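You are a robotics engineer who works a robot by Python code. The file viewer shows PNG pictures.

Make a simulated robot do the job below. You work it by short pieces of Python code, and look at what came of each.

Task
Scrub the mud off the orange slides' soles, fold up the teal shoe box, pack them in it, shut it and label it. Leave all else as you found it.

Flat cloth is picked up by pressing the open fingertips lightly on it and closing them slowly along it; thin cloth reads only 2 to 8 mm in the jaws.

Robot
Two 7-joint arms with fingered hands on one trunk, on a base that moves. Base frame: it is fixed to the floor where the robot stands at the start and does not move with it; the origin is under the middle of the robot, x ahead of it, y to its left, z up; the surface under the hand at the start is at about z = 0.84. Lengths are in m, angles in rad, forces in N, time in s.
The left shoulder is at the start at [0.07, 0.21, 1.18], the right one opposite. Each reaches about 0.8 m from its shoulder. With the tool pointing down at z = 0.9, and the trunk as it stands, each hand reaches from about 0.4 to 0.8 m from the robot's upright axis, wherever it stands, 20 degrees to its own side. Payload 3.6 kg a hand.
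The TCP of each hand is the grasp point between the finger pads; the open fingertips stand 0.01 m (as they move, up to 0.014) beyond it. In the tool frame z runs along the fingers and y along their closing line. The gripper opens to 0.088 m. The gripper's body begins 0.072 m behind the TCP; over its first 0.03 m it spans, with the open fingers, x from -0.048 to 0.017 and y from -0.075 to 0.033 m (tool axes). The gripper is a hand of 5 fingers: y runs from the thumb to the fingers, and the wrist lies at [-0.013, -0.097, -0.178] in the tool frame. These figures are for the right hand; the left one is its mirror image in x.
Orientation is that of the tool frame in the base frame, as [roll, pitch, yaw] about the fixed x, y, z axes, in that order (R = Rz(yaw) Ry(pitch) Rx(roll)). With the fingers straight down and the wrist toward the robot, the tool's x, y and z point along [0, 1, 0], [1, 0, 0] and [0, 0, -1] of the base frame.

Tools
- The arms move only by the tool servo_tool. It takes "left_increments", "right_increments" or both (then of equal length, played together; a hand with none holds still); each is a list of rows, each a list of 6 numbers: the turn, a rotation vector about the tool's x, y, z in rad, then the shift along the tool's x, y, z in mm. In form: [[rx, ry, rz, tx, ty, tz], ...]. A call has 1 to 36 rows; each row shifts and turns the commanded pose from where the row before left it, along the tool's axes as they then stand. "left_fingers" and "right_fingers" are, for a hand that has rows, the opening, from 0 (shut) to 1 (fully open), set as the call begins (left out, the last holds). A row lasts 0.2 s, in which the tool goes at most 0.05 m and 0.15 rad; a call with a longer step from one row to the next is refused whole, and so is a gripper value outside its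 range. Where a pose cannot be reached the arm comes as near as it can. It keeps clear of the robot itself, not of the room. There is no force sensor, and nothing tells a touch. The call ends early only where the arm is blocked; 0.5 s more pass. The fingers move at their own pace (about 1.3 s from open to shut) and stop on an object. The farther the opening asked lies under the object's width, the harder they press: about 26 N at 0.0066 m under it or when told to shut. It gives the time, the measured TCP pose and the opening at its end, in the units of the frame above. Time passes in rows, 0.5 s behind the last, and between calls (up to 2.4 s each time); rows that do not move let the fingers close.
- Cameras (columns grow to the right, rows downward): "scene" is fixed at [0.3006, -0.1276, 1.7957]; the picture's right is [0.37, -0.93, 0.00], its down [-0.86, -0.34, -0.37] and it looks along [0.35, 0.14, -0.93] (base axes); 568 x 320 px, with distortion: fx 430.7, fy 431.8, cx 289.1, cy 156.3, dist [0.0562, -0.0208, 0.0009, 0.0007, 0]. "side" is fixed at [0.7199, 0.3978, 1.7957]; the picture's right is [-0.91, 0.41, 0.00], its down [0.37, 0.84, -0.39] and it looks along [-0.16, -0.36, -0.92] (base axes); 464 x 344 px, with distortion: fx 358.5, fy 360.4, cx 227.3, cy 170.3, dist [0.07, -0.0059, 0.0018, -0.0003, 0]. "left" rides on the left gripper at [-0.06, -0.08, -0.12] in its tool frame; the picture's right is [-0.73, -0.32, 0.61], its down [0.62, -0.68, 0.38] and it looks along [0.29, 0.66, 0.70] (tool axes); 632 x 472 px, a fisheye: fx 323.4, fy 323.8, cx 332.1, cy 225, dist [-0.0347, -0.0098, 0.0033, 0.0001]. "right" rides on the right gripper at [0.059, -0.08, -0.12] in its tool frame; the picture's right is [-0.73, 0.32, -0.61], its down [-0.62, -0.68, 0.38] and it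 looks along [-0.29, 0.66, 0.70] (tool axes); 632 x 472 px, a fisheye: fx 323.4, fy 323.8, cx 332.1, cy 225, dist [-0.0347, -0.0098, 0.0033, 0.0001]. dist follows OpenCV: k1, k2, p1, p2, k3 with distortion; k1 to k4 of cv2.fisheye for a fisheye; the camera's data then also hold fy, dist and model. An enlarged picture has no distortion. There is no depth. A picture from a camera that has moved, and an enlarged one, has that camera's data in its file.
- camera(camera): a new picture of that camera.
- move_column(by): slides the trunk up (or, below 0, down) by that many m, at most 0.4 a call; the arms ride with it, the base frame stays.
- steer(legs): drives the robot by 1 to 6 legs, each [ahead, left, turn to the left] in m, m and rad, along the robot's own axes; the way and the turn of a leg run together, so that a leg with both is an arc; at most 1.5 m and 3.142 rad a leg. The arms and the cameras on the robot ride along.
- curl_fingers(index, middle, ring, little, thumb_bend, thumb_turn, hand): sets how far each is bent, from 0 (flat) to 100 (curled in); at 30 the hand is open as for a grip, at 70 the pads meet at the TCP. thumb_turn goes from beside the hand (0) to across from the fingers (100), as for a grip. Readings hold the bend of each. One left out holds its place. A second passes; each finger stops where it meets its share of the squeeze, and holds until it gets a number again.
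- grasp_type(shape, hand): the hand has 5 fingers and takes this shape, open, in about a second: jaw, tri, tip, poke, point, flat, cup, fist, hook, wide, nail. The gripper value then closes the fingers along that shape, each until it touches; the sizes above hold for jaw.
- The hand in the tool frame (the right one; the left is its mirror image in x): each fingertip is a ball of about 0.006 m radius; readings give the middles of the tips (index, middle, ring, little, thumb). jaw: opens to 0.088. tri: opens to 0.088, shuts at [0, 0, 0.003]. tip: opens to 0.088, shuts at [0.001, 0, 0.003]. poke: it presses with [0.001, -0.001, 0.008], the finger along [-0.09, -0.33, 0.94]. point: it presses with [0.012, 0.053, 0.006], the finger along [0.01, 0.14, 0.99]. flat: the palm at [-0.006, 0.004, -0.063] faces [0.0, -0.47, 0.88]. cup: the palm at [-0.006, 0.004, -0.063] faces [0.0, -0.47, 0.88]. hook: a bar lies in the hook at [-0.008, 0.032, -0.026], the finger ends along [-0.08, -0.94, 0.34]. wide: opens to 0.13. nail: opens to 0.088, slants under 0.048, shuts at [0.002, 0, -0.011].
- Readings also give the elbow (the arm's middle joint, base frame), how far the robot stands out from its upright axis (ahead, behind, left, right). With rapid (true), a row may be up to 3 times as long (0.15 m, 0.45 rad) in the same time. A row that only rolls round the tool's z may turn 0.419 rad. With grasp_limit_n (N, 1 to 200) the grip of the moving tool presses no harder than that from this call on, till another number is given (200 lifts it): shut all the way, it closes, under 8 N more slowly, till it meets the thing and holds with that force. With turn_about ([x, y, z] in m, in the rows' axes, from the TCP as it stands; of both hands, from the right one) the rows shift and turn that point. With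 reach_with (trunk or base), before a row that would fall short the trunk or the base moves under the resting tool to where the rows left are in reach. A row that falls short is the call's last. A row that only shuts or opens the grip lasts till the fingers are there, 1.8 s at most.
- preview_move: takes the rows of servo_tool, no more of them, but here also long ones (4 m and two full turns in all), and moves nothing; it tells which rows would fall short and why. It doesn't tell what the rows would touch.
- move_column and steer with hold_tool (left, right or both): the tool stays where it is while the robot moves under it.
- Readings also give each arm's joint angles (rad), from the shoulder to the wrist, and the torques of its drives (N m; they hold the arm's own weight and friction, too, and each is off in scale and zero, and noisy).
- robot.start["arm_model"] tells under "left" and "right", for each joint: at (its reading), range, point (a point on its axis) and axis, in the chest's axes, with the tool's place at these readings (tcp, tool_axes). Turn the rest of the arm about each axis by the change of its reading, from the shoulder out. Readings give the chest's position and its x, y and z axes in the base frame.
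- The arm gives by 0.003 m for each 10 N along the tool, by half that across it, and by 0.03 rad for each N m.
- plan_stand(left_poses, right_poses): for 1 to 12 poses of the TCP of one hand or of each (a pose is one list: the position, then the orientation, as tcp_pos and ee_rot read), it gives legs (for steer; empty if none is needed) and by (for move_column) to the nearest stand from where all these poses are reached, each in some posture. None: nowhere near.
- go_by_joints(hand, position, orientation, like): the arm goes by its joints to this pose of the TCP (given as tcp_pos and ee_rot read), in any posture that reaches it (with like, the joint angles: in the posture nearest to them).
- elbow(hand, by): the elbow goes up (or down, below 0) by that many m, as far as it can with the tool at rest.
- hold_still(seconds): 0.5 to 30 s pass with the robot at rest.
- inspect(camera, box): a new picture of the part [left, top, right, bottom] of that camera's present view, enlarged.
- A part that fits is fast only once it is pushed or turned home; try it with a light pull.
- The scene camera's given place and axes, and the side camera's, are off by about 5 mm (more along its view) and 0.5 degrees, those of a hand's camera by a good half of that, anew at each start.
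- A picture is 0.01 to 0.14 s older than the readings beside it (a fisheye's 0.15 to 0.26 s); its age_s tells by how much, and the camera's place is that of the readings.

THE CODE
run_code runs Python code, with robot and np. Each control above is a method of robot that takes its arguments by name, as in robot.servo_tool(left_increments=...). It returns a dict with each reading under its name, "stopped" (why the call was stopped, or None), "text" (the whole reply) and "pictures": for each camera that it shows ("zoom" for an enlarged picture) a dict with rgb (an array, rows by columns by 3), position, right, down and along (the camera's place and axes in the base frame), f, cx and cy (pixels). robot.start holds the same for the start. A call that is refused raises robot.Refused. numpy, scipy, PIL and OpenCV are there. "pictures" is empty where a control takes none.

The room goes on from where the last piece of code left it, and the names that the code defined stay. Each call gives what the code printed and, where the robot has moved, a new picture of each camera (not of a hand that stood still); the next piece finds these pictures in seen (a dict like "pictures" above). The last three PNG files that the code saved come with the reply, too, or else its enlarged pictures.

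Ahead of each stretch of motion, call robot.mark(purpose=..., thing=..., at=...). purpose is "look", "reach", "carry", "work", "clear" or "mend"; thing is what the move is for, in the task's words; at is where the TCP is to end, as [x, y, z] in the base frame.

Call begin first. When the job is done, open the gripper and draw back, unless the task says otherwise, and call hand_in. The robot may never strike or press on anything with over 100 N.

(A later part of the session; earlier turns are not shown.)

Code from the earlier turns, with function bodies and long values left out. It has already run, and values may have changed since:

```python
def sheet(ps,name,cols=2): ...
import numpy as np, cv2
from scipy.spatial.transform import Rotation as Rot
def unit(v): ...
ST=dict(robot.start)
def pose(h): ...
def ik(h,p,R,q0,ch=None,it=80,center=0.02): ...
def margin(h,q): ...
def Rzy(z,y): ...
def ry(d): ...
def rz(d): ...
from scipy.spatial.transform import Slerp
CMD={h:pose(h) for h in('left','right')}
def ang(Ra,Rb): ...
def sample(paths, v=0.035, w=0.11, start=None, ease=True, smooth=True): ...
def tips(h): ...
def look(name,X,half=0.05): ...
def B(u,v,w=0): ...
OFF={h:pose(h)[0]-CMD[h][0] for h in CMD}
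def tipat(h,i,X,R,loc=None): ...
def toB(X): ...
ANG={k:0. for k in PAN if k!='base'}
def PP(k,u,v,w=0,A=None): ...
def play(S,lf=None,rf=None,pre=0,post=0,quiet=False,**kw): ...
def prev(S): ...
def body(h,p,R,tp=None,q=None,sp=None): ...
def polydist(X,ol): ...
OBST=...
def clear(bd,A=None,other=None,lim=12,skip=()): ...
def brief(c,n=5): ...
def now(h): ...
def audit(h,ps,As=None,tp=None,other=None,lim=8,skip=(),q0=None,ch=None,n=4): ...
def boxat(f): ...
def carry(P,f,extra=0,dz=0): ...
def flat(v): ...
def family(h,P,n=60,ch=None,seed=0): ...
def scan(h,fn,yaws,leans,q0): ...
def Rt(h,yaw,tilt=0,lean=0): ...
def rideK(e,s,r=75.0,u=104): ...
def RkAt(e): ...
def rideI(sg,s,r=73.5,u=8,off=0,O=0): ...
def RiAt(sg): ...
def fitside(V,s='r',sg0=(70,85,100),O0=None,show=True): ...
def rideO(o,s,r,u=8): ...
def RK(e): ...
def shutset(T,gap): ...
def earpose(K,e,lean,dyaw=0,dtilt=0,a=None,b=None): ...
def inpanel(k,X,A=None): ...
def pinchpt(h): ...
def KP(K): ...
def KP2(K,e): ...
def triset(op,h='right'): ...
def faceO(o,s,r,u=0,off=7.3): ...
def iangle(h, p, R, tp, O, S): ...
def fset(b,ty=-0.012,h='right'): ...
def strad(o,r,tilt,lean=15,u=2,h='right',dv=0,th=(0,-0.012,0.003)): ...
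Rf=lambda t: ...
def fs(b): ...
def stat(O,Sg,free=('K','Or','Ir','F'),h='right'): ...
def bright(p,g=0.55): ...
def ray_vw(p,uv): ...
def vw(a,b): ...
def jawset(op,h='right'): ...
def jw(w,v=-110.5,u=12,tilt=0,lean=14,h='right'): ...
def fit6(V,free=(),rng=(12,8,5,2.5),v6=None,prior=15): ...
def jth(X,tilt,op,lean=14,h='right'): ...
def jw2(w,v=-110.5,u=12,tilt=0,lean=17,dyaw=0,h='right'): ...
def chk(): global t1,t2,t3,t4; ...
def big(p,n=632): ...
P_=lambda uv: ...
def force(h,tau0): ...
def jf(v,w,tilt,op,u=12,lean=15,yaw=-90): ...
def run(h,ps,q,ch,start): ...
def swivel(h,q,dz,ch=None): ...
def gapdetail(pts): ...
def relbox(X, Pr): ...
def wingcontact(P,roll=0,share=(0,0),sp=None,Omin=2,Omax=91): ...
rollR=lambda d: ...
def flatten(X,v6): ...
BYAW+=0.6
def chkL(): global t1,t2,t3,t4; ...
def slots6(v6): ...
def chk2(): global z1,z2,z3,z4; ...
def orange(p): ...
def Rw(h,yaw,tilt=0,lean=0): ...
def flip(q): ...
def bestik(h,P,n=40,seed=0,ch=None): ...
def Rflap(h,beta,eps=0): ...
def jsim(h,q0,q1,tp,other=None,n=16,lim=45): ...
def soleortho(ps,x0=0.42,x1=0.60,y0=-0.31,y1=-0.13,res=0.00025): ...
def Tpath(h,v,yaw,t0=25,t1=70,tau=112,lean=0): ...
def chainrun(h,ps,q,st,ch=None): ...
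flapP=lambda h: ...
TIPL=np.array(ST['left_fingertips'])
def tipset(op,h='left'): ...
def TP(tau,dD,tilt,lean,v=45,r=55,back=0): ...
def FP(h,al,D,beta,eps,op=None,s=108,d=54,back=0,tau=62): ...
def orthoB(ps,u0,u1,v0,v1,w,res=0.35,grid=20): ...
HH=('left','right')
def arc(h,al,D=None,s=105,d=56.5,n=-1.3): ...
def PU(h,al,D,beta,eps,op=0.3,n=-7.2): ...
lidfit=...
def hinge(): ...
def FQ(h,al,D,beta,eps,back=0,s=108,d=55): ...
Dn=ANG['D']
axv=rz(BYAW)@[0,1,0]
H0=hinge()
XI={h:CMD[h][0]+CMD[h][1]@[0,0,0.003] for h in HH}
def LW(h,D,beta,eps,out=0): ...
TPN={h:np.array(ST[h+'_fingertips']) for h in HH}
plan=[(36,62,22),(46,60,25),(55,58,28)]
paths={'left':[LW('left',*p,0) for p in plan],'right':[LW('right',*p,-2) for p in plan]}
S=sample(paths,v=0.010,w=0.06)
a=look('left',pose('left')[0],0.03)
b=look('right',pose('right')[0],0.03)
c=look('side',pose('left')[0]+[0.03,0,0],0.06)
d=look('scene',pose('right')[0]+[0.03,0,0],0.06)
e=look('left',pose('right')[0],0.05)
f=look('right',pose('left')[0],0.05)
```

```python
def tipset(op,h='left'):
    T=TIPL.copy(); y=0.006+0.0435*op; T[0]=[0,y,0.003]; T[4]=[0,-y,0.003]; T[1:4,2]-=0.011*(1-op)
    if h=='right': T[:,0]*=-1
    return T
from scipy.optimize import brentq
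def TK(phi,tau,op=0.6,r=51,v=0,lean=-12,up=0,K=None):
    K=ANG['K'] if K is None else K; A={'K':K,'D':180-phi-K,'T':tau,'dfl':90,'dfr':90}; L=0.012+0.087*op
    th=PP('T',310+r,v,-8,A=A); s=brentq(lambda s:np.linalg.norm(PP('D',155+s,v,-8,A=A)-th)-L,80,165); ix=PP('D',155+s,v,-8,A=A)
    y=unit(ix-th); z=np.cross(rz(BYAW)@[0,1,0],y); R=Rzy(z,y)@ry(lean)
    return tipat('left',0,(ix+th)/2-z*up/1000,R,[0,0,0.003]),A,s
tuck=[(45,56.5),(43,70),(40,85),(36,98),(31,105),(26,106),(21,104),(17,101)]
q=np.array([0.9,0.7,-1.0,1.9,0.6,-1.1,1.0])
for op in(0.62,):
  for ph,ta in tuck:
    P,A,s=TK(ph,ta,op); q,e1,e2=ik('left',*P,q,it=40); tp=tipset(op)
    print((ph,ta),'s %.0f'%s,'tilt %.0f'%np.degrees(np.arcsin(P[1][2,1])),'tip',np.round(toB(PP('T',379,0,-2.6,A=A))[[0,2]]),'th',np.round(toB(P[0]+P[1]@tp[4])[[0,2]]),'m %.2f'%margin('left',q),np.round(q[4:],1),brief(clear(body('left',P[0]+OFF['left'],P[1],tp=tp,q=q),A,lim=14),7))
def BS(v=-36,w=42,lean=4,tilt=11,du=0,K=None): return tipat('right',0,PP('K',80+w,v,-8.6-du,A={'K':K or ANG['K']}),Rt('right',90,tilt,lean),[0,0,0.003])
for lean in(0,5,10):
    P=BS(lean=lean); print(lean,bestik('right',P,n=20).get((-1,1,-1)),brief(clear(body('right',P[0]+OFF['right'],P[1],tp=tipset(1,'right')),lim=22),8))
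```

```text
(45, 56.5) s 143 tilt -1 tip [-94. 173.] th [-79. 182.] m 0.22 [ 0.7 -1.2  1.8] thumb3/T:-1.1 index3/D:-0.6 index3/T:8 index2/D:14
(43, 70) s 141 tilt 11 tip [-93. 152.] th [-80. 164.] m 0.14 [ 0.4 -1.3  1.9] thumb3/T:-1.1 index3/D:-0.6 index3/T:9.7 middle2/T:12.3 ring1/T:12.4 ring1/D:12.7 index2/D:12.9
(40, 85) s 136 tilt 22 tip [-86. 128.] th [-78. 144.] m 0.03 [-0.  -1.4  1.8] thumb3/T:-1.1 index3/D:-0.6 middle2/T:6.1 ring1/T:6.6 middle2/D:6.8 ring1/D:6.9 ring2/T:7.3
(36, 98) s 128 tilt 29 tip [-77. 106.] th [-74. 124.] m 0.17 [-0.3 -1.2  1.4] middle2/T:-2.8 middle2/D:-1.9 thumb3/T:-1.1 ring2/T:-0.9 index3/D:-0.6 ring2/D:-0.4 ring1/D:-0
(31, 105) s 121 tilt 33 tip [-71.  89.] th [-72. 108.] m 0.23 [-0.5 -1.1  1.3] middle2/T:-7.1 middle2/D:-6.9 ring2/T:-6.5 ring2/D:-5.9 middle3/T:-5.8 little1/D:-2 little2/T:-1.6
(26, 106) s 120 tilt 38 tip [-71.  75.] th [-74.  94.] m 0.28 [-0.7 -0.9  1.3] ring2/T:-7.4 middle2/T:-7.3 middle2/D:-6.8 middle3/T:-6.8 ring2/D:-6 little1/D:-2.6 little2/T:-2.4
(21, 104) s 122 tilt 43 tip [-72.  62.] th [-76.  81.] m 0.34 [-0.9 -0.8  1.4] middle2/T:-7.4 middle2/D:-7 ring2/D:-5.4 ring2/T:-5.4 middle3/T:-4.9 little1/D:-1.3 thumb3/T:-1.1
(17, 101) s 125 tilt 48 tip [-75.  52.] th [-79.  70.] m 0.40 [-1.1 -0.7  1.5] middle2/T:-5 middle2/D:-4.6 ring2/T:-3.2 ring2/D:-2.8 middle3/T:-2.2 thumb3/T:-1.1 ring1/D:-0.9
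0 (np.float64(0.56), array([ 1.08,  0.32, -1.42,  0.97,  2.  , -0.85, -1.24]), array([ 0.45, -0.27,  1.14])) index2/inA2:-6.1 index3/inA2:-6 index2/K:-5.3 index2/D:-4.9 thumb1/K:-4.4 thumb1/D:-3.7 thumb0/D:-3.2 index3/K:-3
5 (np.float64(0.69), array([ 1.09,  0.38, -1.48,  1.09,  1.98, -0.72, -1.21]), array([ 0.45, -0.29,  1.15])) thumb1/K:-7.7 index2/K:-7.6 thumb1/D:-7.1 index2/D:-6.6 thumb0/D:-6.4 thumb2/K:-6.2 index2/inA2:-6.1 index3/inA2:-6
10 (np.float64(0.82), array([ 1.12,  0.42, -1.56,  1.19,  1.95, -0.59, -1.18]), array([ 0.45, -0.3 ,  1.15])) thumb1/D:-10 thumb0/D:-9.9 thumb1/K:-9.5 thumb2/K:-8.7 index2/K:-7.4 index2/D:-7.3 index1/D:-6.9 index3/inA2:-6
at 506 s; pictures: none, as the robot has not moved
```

```python
def TK(phi,tau,op=0.5,s=141,v=0,lean=-10,yaw=-12,up=0,K=None):
    K=ANG['K'] if K is None else K; A={'K':K,'D':180-phi-K,'T':tau,'dfl':90,'dfr':90}; L=(0.012+0.087*op)*np.cos(np.radians(yaw))
    ix=PP('D',155+s,v,-8,A=A); r=brentq(lambda r:np.linalg.norm(PP('T',310+r,v,-8,A=A)-ix)-L,15,70); th=PP('T',310+r,v,-8,A=A)
    y=unit(ix-th); z=np.cross(rz(BYAW)@[0,1,0],y); R=Rzy(z,y)@rz(-yaw)@ry(lean)
    return tipat('left',0,(ix+th)/2-z*up/1000,R,[0,0,0.003]),A,r
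q=np.array([0.5,0.7,-0.8,2.0,0.6,-1.1,1.5]); op=0.52
for ph,ta in tuck:
    P,A,r_=TK(ph,ta,op); q,e1,e2=ik('left',*P,q,it=40); tp=tipset(op)
    print((ph,ta),'r %.0f'%r_,'tilt %.0f'%np.degrees(np.arcsin(P[1][2,1])),'tip',np.round(toB(PP('T',379,0,-2.6,A=A))[[0,2]]),'th',np.round(toB(P[0]+P[1]@tp[4])),'m %.2f'%margin('left',q),np.round(q[4:],1),brief(clear(body('left',P[0]+OFF['left'],P[1],tp=tp,q=q),A,lim=14),6))
PT0=TK(45,56.5,op,up=1)[0]; PL0=CMD['left']; Rm=Slerp([0,1],Rot.from_matrix([PL0[1],PT0[1]])); Ri=lambda f:Rm(f).as_matrix()
print(np.degrees(ang(PL0[1],PT0[1])),np.round(toB(PT0[0])))
Lp=[(B(-50,108,114),Ri(0.0)),(B(-76,140,135),Ri(0.12)),(B(-92,146,190),Ri(0.45)),(B(-76,85,228),Ri(0.8)),(B(-54,22,215),Ri(0.97)),PT0]
S=sample({'left':Lp},v=[0.014,0.025,0.03,0.03,0.025,0.012],w=0.12)
audit('left',S['left'],tp=tipset(op),other=now('right'),lim=20,n=3); prev(S)
```

```text
(45, 56.5) r 39 tilt -4 tip [-94. 173.] th [-67.   6. 184.] m 0.28 [ 0.9 -1.1  1.4] thumb3/T:-1.1 index3/D:-0.6 index3/T:9.5 thumb2/T:14
(43, 70) r 41 tilt 8 tip [-93. 152.] th [-71.   6. 169.] m 0.21 [ 0.5 -1.2  1.5] thumb3/T:-1.1 index3/D:-0.6 index3/T:9.7 middle2/T:13.7 index2/D:13.9 thumb2/T:14
(40, 85) r 43 tilt 22 tip [-86. 128.] th [-72.   6. 150.] m 0.14 [ 0.  -1.2  1.5] thumb3/T:-1.1 index3/D:-0.6 index3/T:9.9 middle2/T:10.9 middle2/D:11.7 middle3/T:11.9
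(36, 98) r 45 tilt 37 tip [-77. 106.] th [-71.   6. 130.] m 0.17 [-0.5 -1.1  1.4] thumb3/T:-1.1 index3/D:-0.6 middle2/T:8.7 index3/T:9.5 middle2/D:9.7 ring2/T:10
(31, 105) r 47 tilt 48 tip [-71.  89.] th [-71.   6. 112.] m 0.27 [-0.9 -1.   1.4] thumb3/T:-1.1 index3/D:-0.6 middle2/T:7.7 ring2/T:8.7 ring1/T:8.8 ring1/D:8.9
(26, 106) r 47 tilt 53 tip [-71.  75.] th [-73.   6.  98.] m 0.35 [-1.2 -0.8  1.5] thumb3/T:-1.1 index3/D:-0.6 middle2/T:7.5 ring1/T:8.5 ring2/T:8.6 ring1/D:8.7
(21, 104) r 46 tilt 56 tip [-72.  62.] th [-76.   6.  85.] m 0.41 [-1.3 -0.8  1.6] thumb3/T:-1.1 index3/D:-0.6 thumb3/F:5.7 middle2/T:7.8 ring2/T:8.9 middle2/D:9
(17, 101) r 46 tilt 57 tip [-75.  52.] th [-79.   6.  75.] m 0.46 [-1.4 -0.8  1.7] thumb3/F:-2.8 thumb3/T:-1.1 index3/D:-0.6 thumb2/F:4.2 middle2/T:8.2 index3/T:9.3
86.04203458290837 [-39.   0. 186.]
0 [-37.  93. 105.] e0.000 m0.30 [-0.6 -0.9  2.2] middle2/dfl:13.8 little2/Sl:13.8 index3/dfl:14
1 [-45. 102. 111.] e0.000 m0.26 [-0.5 -0.9  2.1] thumb3/dfl:9.2 thumb2/dfl:14.7
2 [-57. 117. 119.] e0.000 m0.20 [-0.4 -0.8  1.9] thumb3/dfl:11.2
3 [-72. 137. 130.] e0.000 m0.12 [-0.3 -0.8  1.8] 
4 [-80. 142. 142.] e0.000 m0.06 [-0.1 -0.9  1.7] 
5 [-85. 144. 156.] e0.000 m0.02 [ 0.  -0.9  1.6] 
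6 [-89. 145. 170.] e0.018 m0.00 [ 0.2 -1.   1.6] 
7 [-91. 146. 182.] e0.033 m0.00 [ 0.3 -1.   1.5] 
8 [-92. 146. 193.] e0.037 m0.00 [ 0.4 -1.   1.5] 
9 [-90. 138. 204.] e0.035 m0.00 [ 0.5 -1.   1.5] 
10 [-87. 125. 215.] e0.027 m0.00 [ 0.6 -1.1  1.5] 
11 [-82. 107. 224.] e0.011 m0.00 [ 0.7 -1.2  1.4] 
12 [-77.  89. 228.] e0.000 m0.03 [ 0.8 -1.2  1.4] 
13 [-71.  68. 227.] e0.000 m0.08 [ 0.9 -1.2  1.4] 
14 [-62.  42. 222.] e0.000 m0.15 [ 0.9 -1.2  1.4] 
15 [-54.  23. 215.] e0.000 m0.23 [ 1.  -1.1  1.4] index3/T:18.4 index3/D:18.7
16 [-49.  13. 209.] e0.000 m0.26 [ 1.  -1.1  1.4] index3/D:12.6 index3/T:12.6
17 [-44.   5. 200.] e0.000 m0.30 [ 0.9 -1.1  1.4] index3/D:7.4 index3/T:8 thumb3/T:15
18 [-40.   1. 191.] e0.000 m0.33 [ 0.9 -1.1  1.4] index3/D:3.1 thumb3/T:5 index3/T:7.7
19 [-39.   0. 186.] e0.000 m0.34 [ 0.9 -1.1  1.4] thumb3/T:0.1 index3/D:0.5 index3/T:9.4
20 rows; left hand would fall short: row 7, 8, 9, 10, 11 (row 7: joint 4 at its end (1 is at the shoulder); short by 0.011 m and 0.087 rad; another posture of the arm reaches the last pose; with reach_with the robot looks for a place from which the rows are in reach)
at 506 s; pictures: scene, side
```

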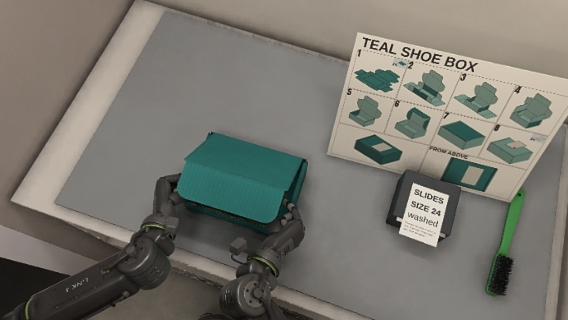

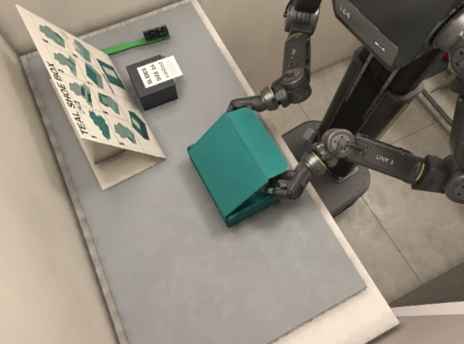

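```python
Lp=[(B(-48,106,108),Ri(0.0)),(B(-50,150,116),Ri(0.10)),(B(-36,160,175),Ri(0.45)),(B(-32,105,222),Ri(0.8)),(B(-38,25,215),Ri(0.97)),PT0]
S=sample({'left':Lp},v=[0.014,0.025,0.03,0.03,0.028,0.013],w=0.125)
audit('left',S['left'],tp=tipset(op),other=now('right'),lim=20,n=3); ok=prev(S)
```

```text
0 [-40.  92. 105.] e0.000 m0.29 [-0.6 -0.9  2.2] little2/Sl:13.7 little2/Ol:14 index3/dfl:14.2
1 [-48. 104. 108.] e0.000 m0.26 [-0.5 -0.8  2.1] thumb3/dfl:10.3 thumb2/dfl:16.1
2 [-50. 129. 111.] e0.000 m0.23 [-0.4 -0.8  1.9] thumb3/dfl:11.9
3 [-50. 150. 116.] e0.000 m0.22 [-0.2 -0.8  1.8] 
4 [-48. 155. 126.] e0.000 m0.19 [-0.  -0.8  1.7] 
5 [-44. 158. 141.] e0.000 m0.17 [ 0.1 -0.9  1.6] 
6 [-40. 159. 157.] e0.000 m0.16 [ 0.3 -0.9  1.5] 
7 [-37. 160. 172.] e0.000 m0.16 [ 0.4 -0.9  1.5] 
8 [-34. 157. 185.] e0.000 m0.17 [ 0.5 -1.   1.4] 
9 [-33. 147. 200.] e0.000 m0.17 [ 0.7 -1.   1.4] 
10 [-32. 132. 213.] e0.000 m0.18 [ 0.8 -1.1  1.3] 
11 [-32. 114. 221.] e0.000 m0.20 [ 0.9 -1.1  1.2] 
12 [-33.  94. 222.] e0.000 m0.22 [ 0.9 -1.1  1.2] 
13 [-35.  63. 220.] e0.000 m0.24 [ 0.9 -1.2  1.3] 
14 [-37.  33. 217.] e0.000 m0.27 [ 1.  -1.1  1.3] 
15 [-38.  18. 212.] e0.000 m0.30 [ 1.  -1.1  1.4] 
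16 [-39.   8. 204.] e0.000 m0.31 [ 1.  -1.1  1.4] index3/D:13.3 index3/T:14 thumb3/T:17.2
17 [-39.   1. 192.] e0.000 m0.33 [ 0.9 -1.1  1.4] index3/D:4.7 thumb3/T:5.9 index3/T:8.9
18 [-39.   0. 186.] e0.000 m0.33 [ 0.9 -1.1  1.4] thumb3/T:0.1 index3/D:0.5 index3/T:9.4
19 rows; every row is in reach
at 506 s; pictures: scene, side
```

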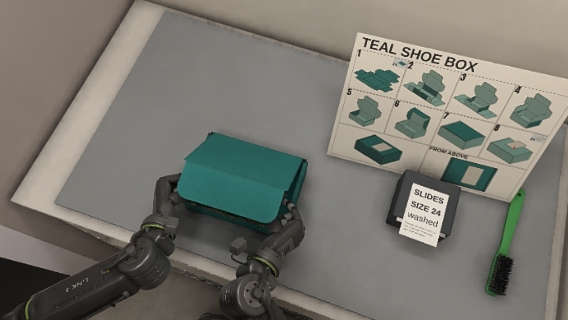

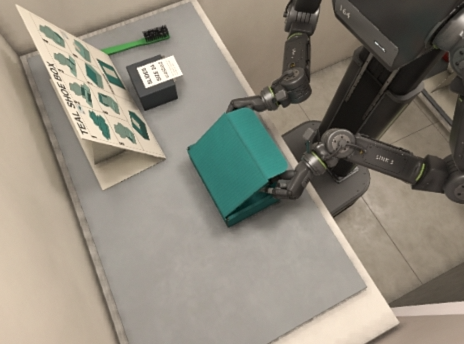

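```python
Lp2=Lp[:4]+[(B(-38,8,210),Ri(1.0))]
SL=sample({'left':Lp2},v=[0.014,0.025,0.03,0.03,0.028],w=0.125)['left']; SL=[(CMD['left'][0]+axv*0.002,CMD['left'][1])]+SL
P0=CMD['right']; SR=[(P0[0]-axv*0.004,P0[1]),(P0[0]-axv*0.007,P0[1])]; SR+=[SR[-1]]*(len(SL)-2)
S={'left':SL,'right':SR}
if prev(S):
    robot.mark(purpose='reach',thing='teal shoe box: front flap of the lid',at=[float(a) for a in Lp2[-1][0]])
    play(S,lf=op)
    ANG.update(dfl=90,dfr=92); lidfit(free=('K','D','T'),c=(0,0,90),rng=(12,8,5,2.5))
    print(ST['left_fingertips'],np.round(toB(tips('left')[[0,4]])),ST['right_opening'])
```

```text
18 rows; every row is in reach
left tcp [0.5079 0.0734 1.0614] off mm [-0.   0.7 -3.4] rot [-0.003 -0.008  0.009] open 0.0461 q [ 1.21  0.75 -1.31  2.22  0.91 -1.34  1.22] elbow [0.3121, 0.3976, 1.1959] gap 0.07
right tcp [ 0.5214 -0.0326  0.9576] off mm [ 0.1 -0.7  0.6] rot [-0.005 -0.001 -0.004] open 0.0034 q [-0.12  0.2  -0.79  2.1  -0.97 -1.25  2.34] elbow [0.1688, -0.2859, 0.9698] gap 0.12
fit shift [-8.07  9.29  4.85] {'K': (85.0, '0/0'), 'D': (51.2, '0/0'), 'T': (51.8, '129/159')} inl 255/328
[0.5384 0.0768 0.8548] 9.084082838263512
[[-0.0005, 0.0294, 0.0032], [0.007, -0.0028, -0.0404], [0.0213, -0.0056, -0.0474], [0.0309, -0.007, -0.0514], [-0.0002, -0.0303, 0.0019]] [[ -3.  -8. 202.]
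 [-60.   9. 207.]] 0.0034
at 510 s; pictures: scene, right, left, side, a.png, b.png
```

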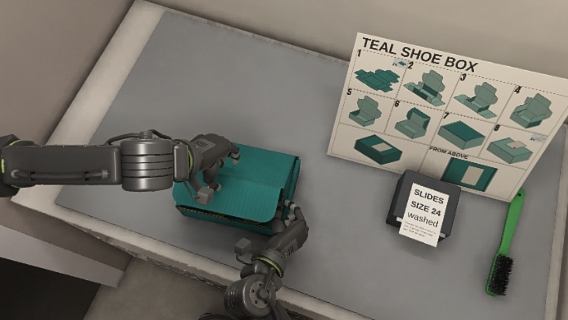

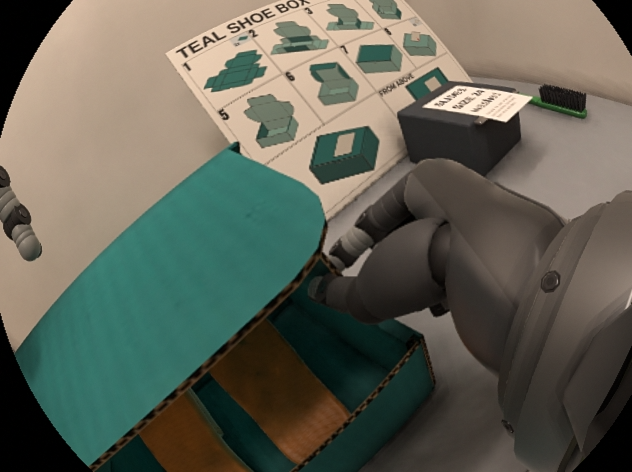

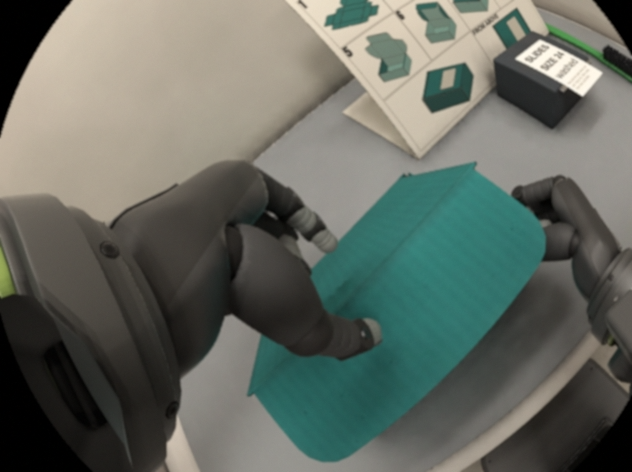

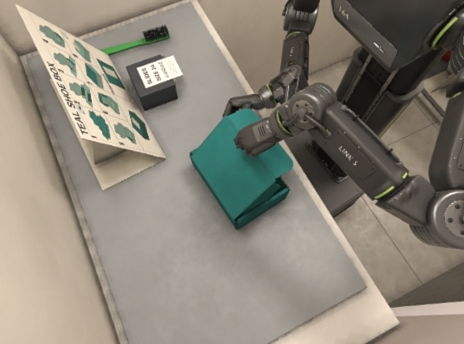

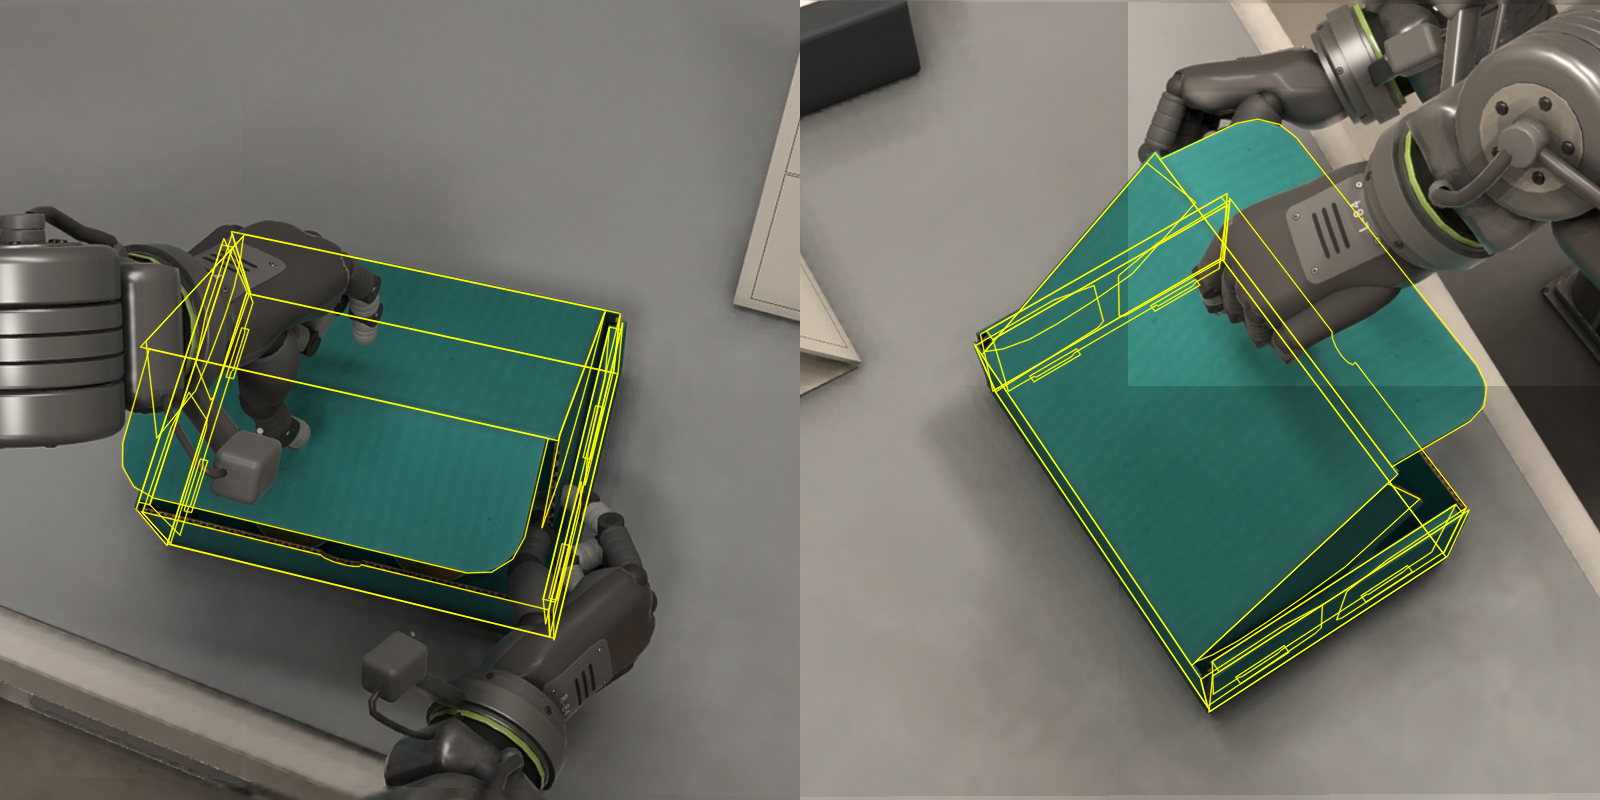

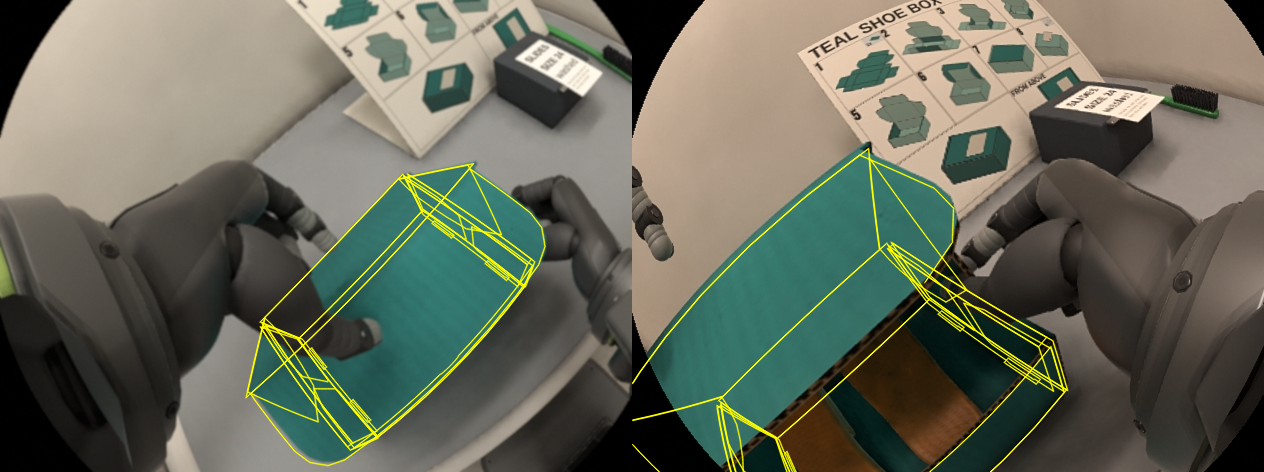

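```python
phi0=180-ANG['K']-ANG['D']; ANG['K']=86.0; ANG['D']=180-phi0-86
opR=0.8; tpR=tipset(opR,'right')
def bsgap(du,lean=3):
    P=BS(lean=lean,du=du); c=clear(body('right',P[0]+OFF['right'],P[1],tp=tpR),lim=20,skip=('inA2','inB2','inA1','inB1')); return min(c.values()),c
duB=brentq(lambda d:bsgap(d)[0]-0.5,0,15); print(duB,brief(bsgap(duB)[1],8))
PBS=BS(lean=3,du=duB); PR0=CMD['right']; Rq=Slerp([0,0.5,1],Rot.from_matrix([PR0[1],Rt('right',15,25,-25)if False else Slerp([0,1],Rot.from_matrix([PR0[1],PBS[1]]))(0.5).as_matrix(),PBS[1]])); Rj=lambda f:Rq(f).as_matrix()
print(np.degrees(ang(PR0[1],PBS[1])),np.round(toB(PR0[0])),np.round(toB(PBS[0])))
Rp=[(B(-50,-116,108),Rj(0.0)),(B(-46,-170,116),Rj(0.12)),(B(15,-188,125),Rj(0.48)),(B(92,-140,112),Rj(0.85)),(B(116,-62,78),Rj(1.0)),(PBS[0]+rz(BYAW)@[0.011,0,0.004],PBS[1]),(PBS[0]+rz(BYAW)@[0.001,0,0],PBS[1])]
SR=sample({'right':Rp},v=[0.014,0.028,0.035,0.035,0.03,0.022,0.008],w=0.135)['right']
vT=-4; PT0=TK(phi0,ANG['T']+2,op,v=vT)[0]
bl=body('left',PT0[0],PT0[1],tp=tipset(op))
audit('right',SR,tp=tpR,other=bl,lim=16,n=3,skip=('inA2','inB2','inA1','inB1'))
SL=sample({'left':[PT0]},v=0.009,ease=False)['left']; print(len(SL)); S={'left':SL+[SL[-1]]*(len(SR)+1-len(SL)),'right':[PR0]+SR}; ok=prev(S)
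```

```text
8.833182302134176 thumb0/D:0.5 thumb0/K:0.8 index2/K:1.2 index2/D:1.3 thumb1/K:1.5 thumb1/D:1.8 index1/D:2.7 thumb2/K:3
151.71815848681283 [ -34. -105.  102.] [100. -36.  43.]
0 [ -42. -107.  104.] e0.000 m0.38 [-1.  -1.   2.2] 
1 [ -50. -117.  108.] e0.000 m0.35 [-1.  -1.   2.1] 
2 [ -51. -141.  112.] e0.000 m0.28 [-0.9 -0.9  2. ] thumb3/dfr:13
3 [ -48. -166.  115.] e0.000 m0.24 [-0.7 -0.8  1.9] 
4 [ -42. -172.  117.] e0.000 m0.24 [-0.6 -0.7  1.8] 
5 [ -35. -175.  119.] e0.000 m0.25 [-0.5 -0.6  1.7] 
6 [ -27. -178.  121.] e0.000 m0.28 [-0.4 -0.6  1.7] 
7 [ -18. -181.  122.] e0.000 m0.31 [-0.3 -0.5  1.6] 
8 [  -9. -183.  123.] e0.000 m0.35 [-0.2 -0.4  1.5] 
9 [  -0. -185.  124.] e0.000 m0.40 [-0.1 -0.3  1.5] 
10 [   9. -187.  125.] e0.000 m0.46 [ 0.  -0.3  1.4] 
11 [  18. -188.  125.] e0.000 m0.53 [ 0.1 -0.2  1.3] 
12 [  28. -188.  125.] e0.000 m0.60 [ 0.2 -0.1  1.3] 
13 [  39. -185.  124.] e0.000 m0.68 [0.3 0.  1.2] 
14 [  51. -179.  122.] e0.000 m0.76 [0.2 0.1 1.3] 
15 [  62. -172.  120.] e0.000 m0.72 [0.1 0.2 1.4] 
16 [  73. -163.  118.] e0.000 m0.66 [-0.   0.3  1.5] 
17 [  83. -153.  116.] e0.000 m0.66 [-0.2  0.4  1.6] 
18 [  91. -142.  112.] e0.000 m0.70 [-0.4  0.5  1.7] 
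19 [  99. -122.  106.] e0.000 m0.76 [-0.5  0.6  1.8] 
20 [109. -92.  94.] e0.000 m0.69 [-0.7  0.7  1.8] 
21 [115. -65.  80.] e0.000 m0.58 [-0.8  0.8  1.7] 
22 [116. -47.  63.] e0.000 m0.56 [-0.8  0.9  1.7] 
23 [111. -36.  47.] e0.000 m0.56 [-0.9  0.8  1.7] thumb0/D:12.3 thumb0/K:12.5 thumb1/K:13
24 [104. -35.  44.] e0.000 m0.58 [-0.9  0.8  1.7] thumb0/D:4.6 thumb0/K:4.8 index2/K:5.8
25 [101. -36.  43.] e0.000 m0.59 [-1.   0.8  1.8] thumb0/D:1.3 thumb0/K:1.6 index2/K:2.1
4
27 rows; every row is in reach
at 510 s; pictures: scene, side
```

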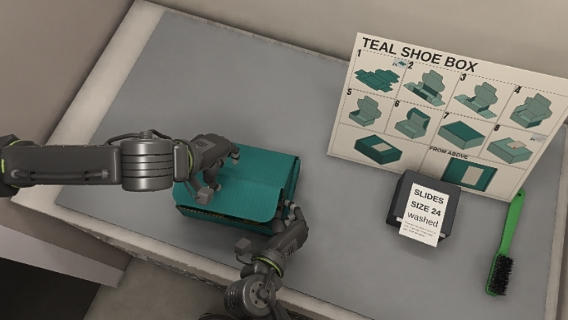

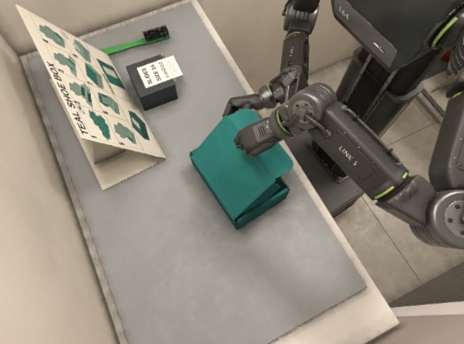

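```python
robot.mark(purpose='reach',thing='teal shoe box: back wall, to steady it',at=[float(a) for a in PBS[0]])
play(S,rf=opR)
ANG.update(dfl=90,dfr=90); lidfit(free=('K','D','T'),c=(0,0,90),rng=(10,5,2.5))
print(np.round(inpanel('D',tips('left')[0]),1),np.round(inpanel('T',tips('left')[4]),1)); print(brief(clear(now('right'),lim=10),6))
```

```text
left tcp [0.5024 0.0676 1.0351] off mm [ 2.3  0.5 -3. ] rot [-0.009  0.001  0.002] open 0.0467 q [ 1.27  0.74 -1.48  2.23  0.83 -1.29  1.4 ] elbow [0.319, 0.3937, 1.2085] gap 0.07
right tcp [0.6448 0.0577 0.8972] off mm [ 1.3  0.5 -0.7] rot [ 0.003  0.001 -0.006] open 0.0707 q [ 1.26  0.26 -1.81  0.92 -0.68  0.72  1.65] elbow [0.4712, -0.2517, 1.1781] gap 0.14
fit shift [-5.24 -4.17 -2.02] {'K': (85.1, '0/0'), 'D': (50.2, '0/0'), 'T': (59.0, '106/128')} inl 214/290
[0.5331 0.0726 0.8548] 7.064479069647762
[288.7  -7.3  -8.4] [346.6   2.9  -5.8]
index2/inA2:-6.4 index3/inA2:-5.9 thumb1/inB2:3.2 thumb2/inB2:3.7 thumb3/inB2:6 middle2/inB2:6.7
at 516 s; pictures: scene, right, left, side, a.png, b.png
```

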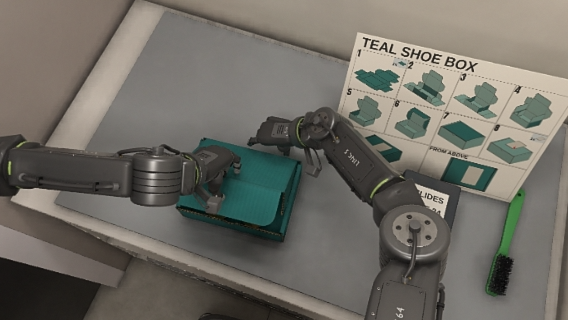

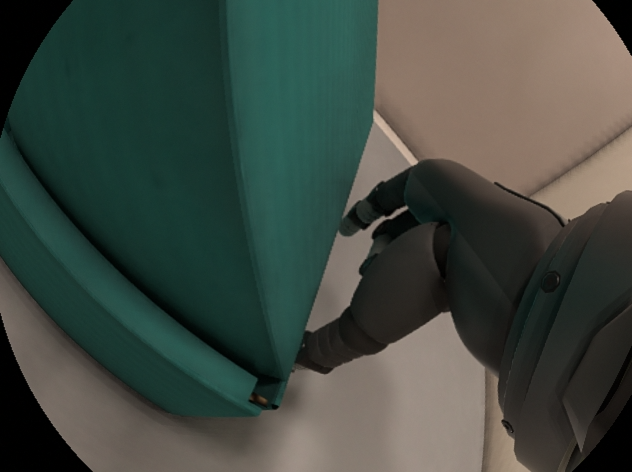

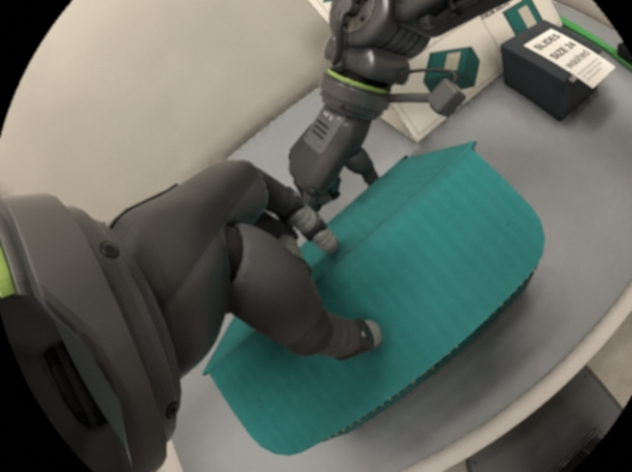

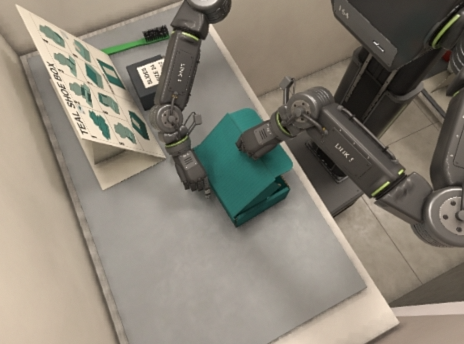

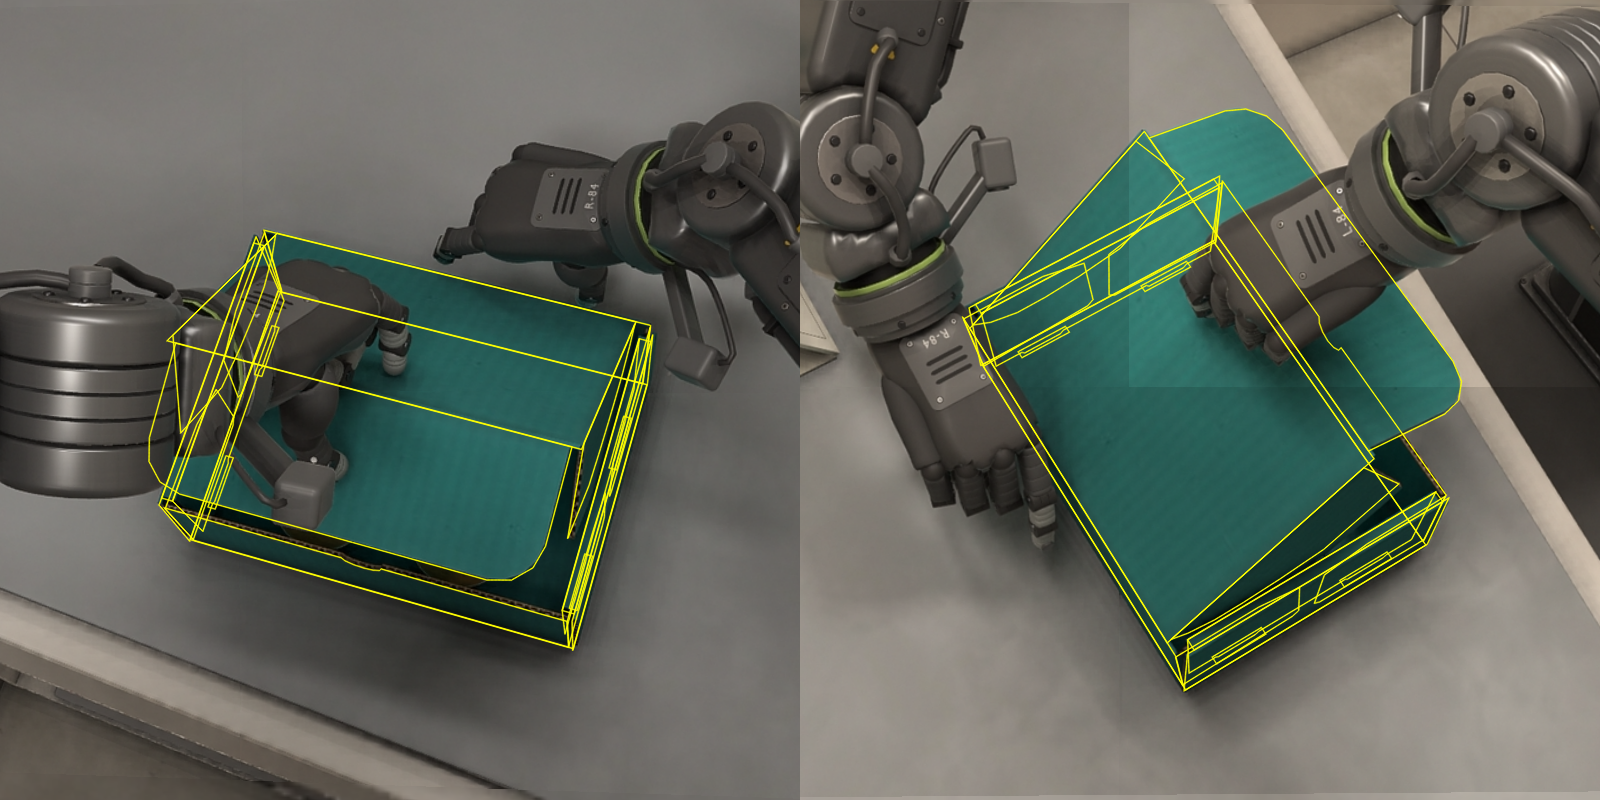

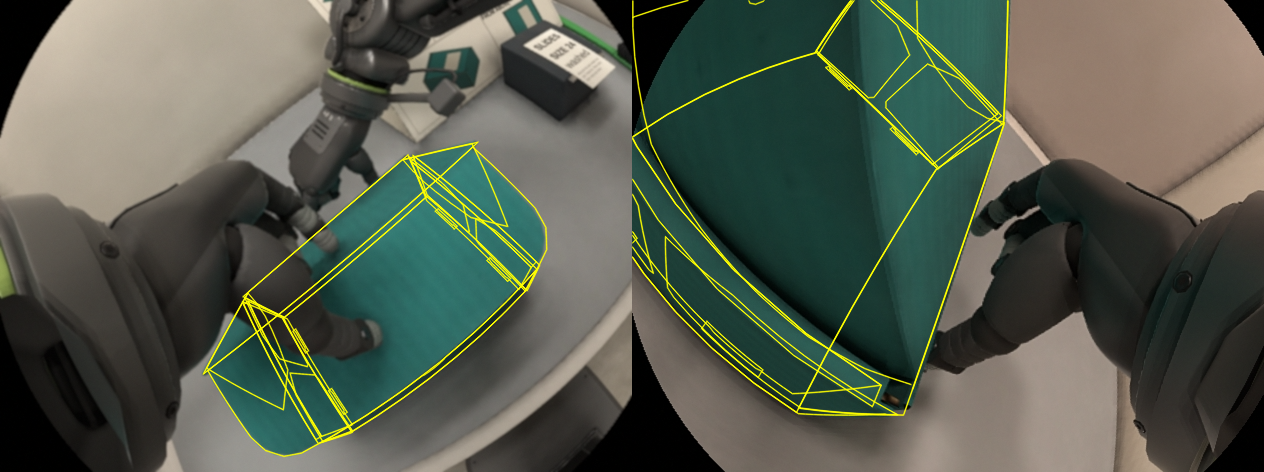

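```python
for k in list(OBST):
    if k.startswith('in'): OBST.pop(k)
phi0=180-ANG['K']-ANG['D']; ANG['K']=86.0; ANG['D']=180-phi0-86
PBS=BS(lean=3,du=duB-1.5)
tk=[(44,62,136),(43,72,139),(40.5,85,141),(37,97,141),(33,105,141)]
Lp=[TK(a,b,op,s=c,v=vT)[0] for a,b,c in tk]
SL=sample({'left':Lp},v=0.010,w=0.085)['left']; SR=sample({'right':[PBS]},v=0.005,ease=False)['right']; print(len(SL),len(SR))
S={'left':SL,'right':SR+[SR[-1]]*(len(SL)-len(SR))}
if prev(S):
    robot.mark(purpose='work',thing='teal shoe box: tuck the front flap',at=[float(a) for a in Lp[-1][0]])
    play(S)
    ANG.update(D=180-33-86,T=105); lidfit(free=('K','D','T'),c=(0,0,70),rng=(10,5,2.5))
    print(np.round(inpanel('D',tips('left')[0]),1),np.round(inpanel('T',tips('left')[4]),1),'tip',np.round(toB(PP('T',379,0,-2.6)),1)); print(brief(clear(now('right'),lim=10),6))
```

```text
12 3
12 rows; every row is in reach
left tcp [0.4822 0.0631 0.9909] off mm [-1.1  0.3 -3.5] rot [-0.009 -0.     0.005] open 0.0458 q [ 0.68  0.76 -1.64  2.3  -0.83 -1.29  1.58] elbow [0.2361, 0.3836, 1.0886] gap 0.08
right tcp [0.636  0.0487 0.8972] off mm [ 1.  -0.3 -0.8] rot [ 0.     0.002 -0.001] open 0.0707 q [ 1.28  0.33 -1.84  1.03 -0.69  0.65  1.71] elbow [0.4727, -0.2699, 1.1861] gap 0.15
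fit shift [ 2.12 -0.09 -0.15] {'K': (86.4, '0/0'), 'D': (61.0, '0/0'), 'T': (100.5, '87/89')} inl 242/341
[0.5352 0.0725 0.8548] 6.915682642053882
[296.5  -9.8  -4.5] [361.2   2.3  -6.4] tip [-74.3   0.   95.5]
thumb0/D:-2.2 thumb0/K:-1.8 index2/K:-1.4 index2/D:-1 thumb1/K:-0.9 thumb1/D:-0.4
at 519 s; pictures: scene, right, left, side, a.png, b.png
```

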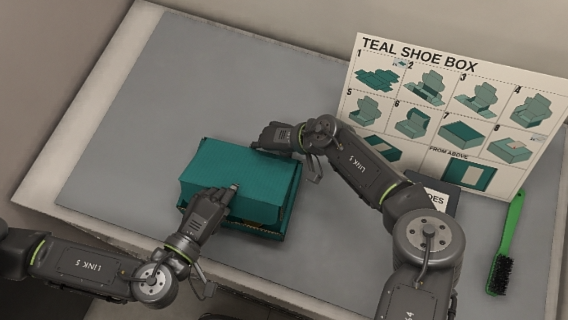

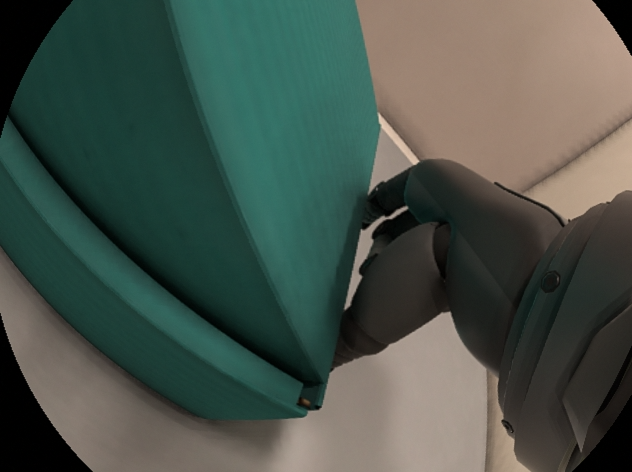

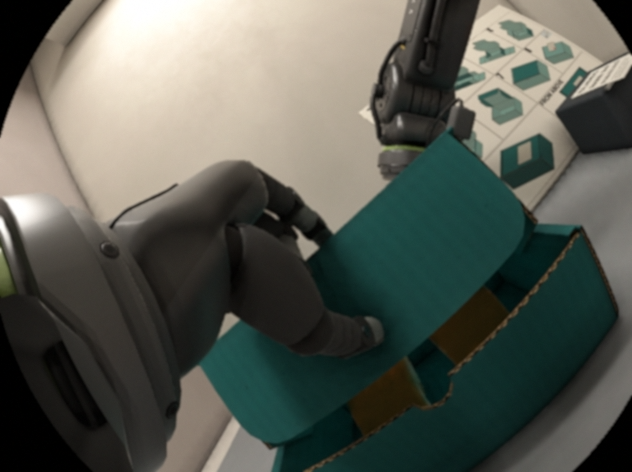

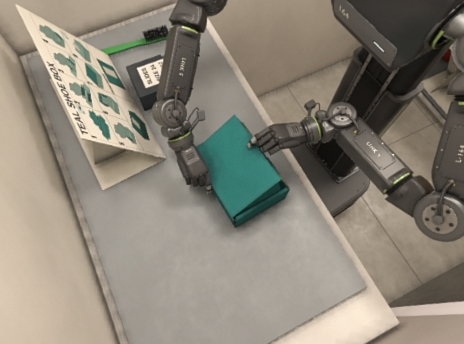

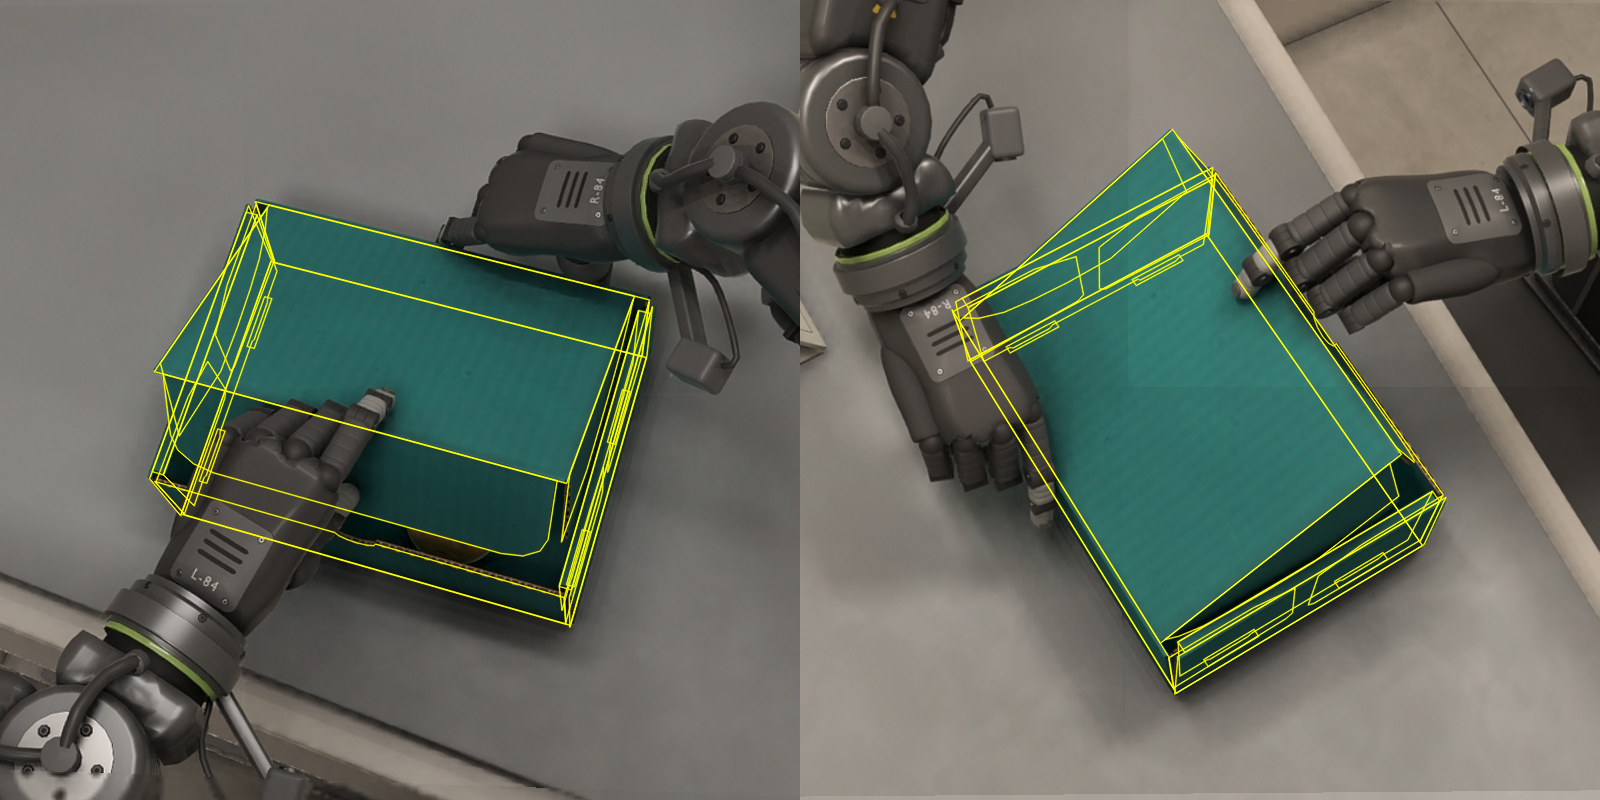

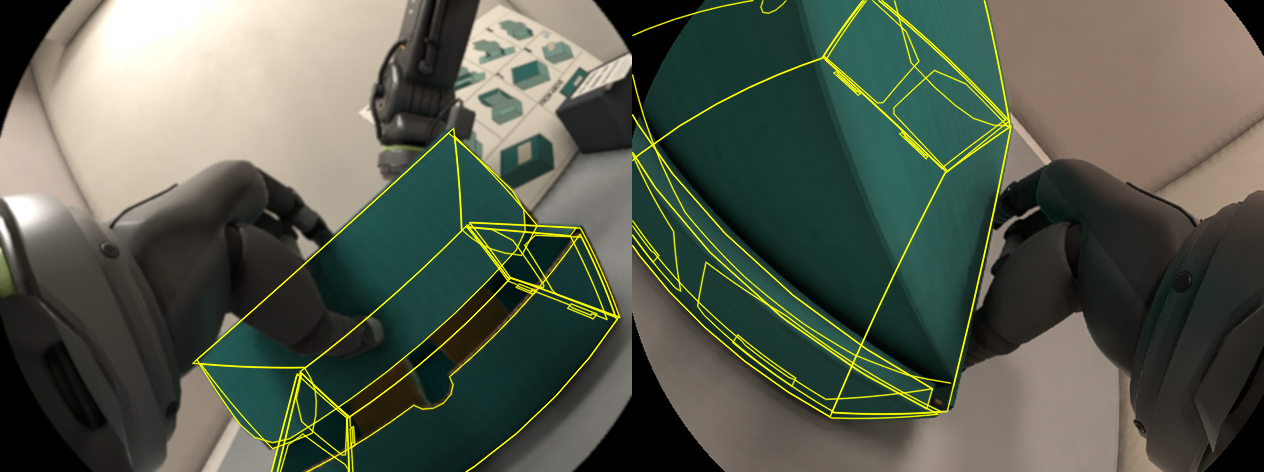

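```python
tk=[(30,107,141),(26,108,141),(22,106,141),(20.5,105,141)]
Lp=[TK(a,b,op,s=c,v=vT)[0] for a,b,c in tk]
S=sample({'left':Lp},v=0.007,w=0.06)
if prev(S):
    robot.mark(purpose='work',thing='teal shoe box: tuck the front flap',at=[float(a) for a in Lp[-1][0]])
    play(S)
    ANG.update(D=180-20-86.4,T=102); lidfit(free=('K','D','T'),c=(0,0,70),rng=(8,5,2.5))
    print(np.round(inpanel('D',tips('left')[0]),1),np.round(inpanel('T',tips('left')[4]),1),'tip',np.round(toB(PP('T',379,0,-2.6)),1),np.round(toB(tips('left')[4])))
    a=look('left',B(-78,-60,76),0.05); b=look('left',B(-78,60,76),0.05); sheet([bright(a),bright(b)],'c.png')
```

```text
6 rows; every row is in reach
left tcp [0.4742 0.0629 0.9612] off mm [ 0.1  1.4 -2.5] rot [-0.007  0.002  0.011] open 0.0473 q [ 0.42  0.72 -1.53  2.09 -1.28 -1.19  1.7 ] elbow [0.1879, 0.3685, 1.0477] gap 0.10
fit shift [ 0.56 -0.38 -0.23] {'K': (87.2, '0/0'), 'D': (72.4, '0/0'), 'T': (99.5, '30/47')} inl 132/225
[0.5358 0.0722 0.8548] 6.6883049757755835
[294.4  -7.2  -6.6] [359.6   4.1  -4.2] tip [-77.2   0.   61.7] [-75.   4.  81.]
at 520 s; pictures: scene, right, left, side, a.png, b.png, c.png
```

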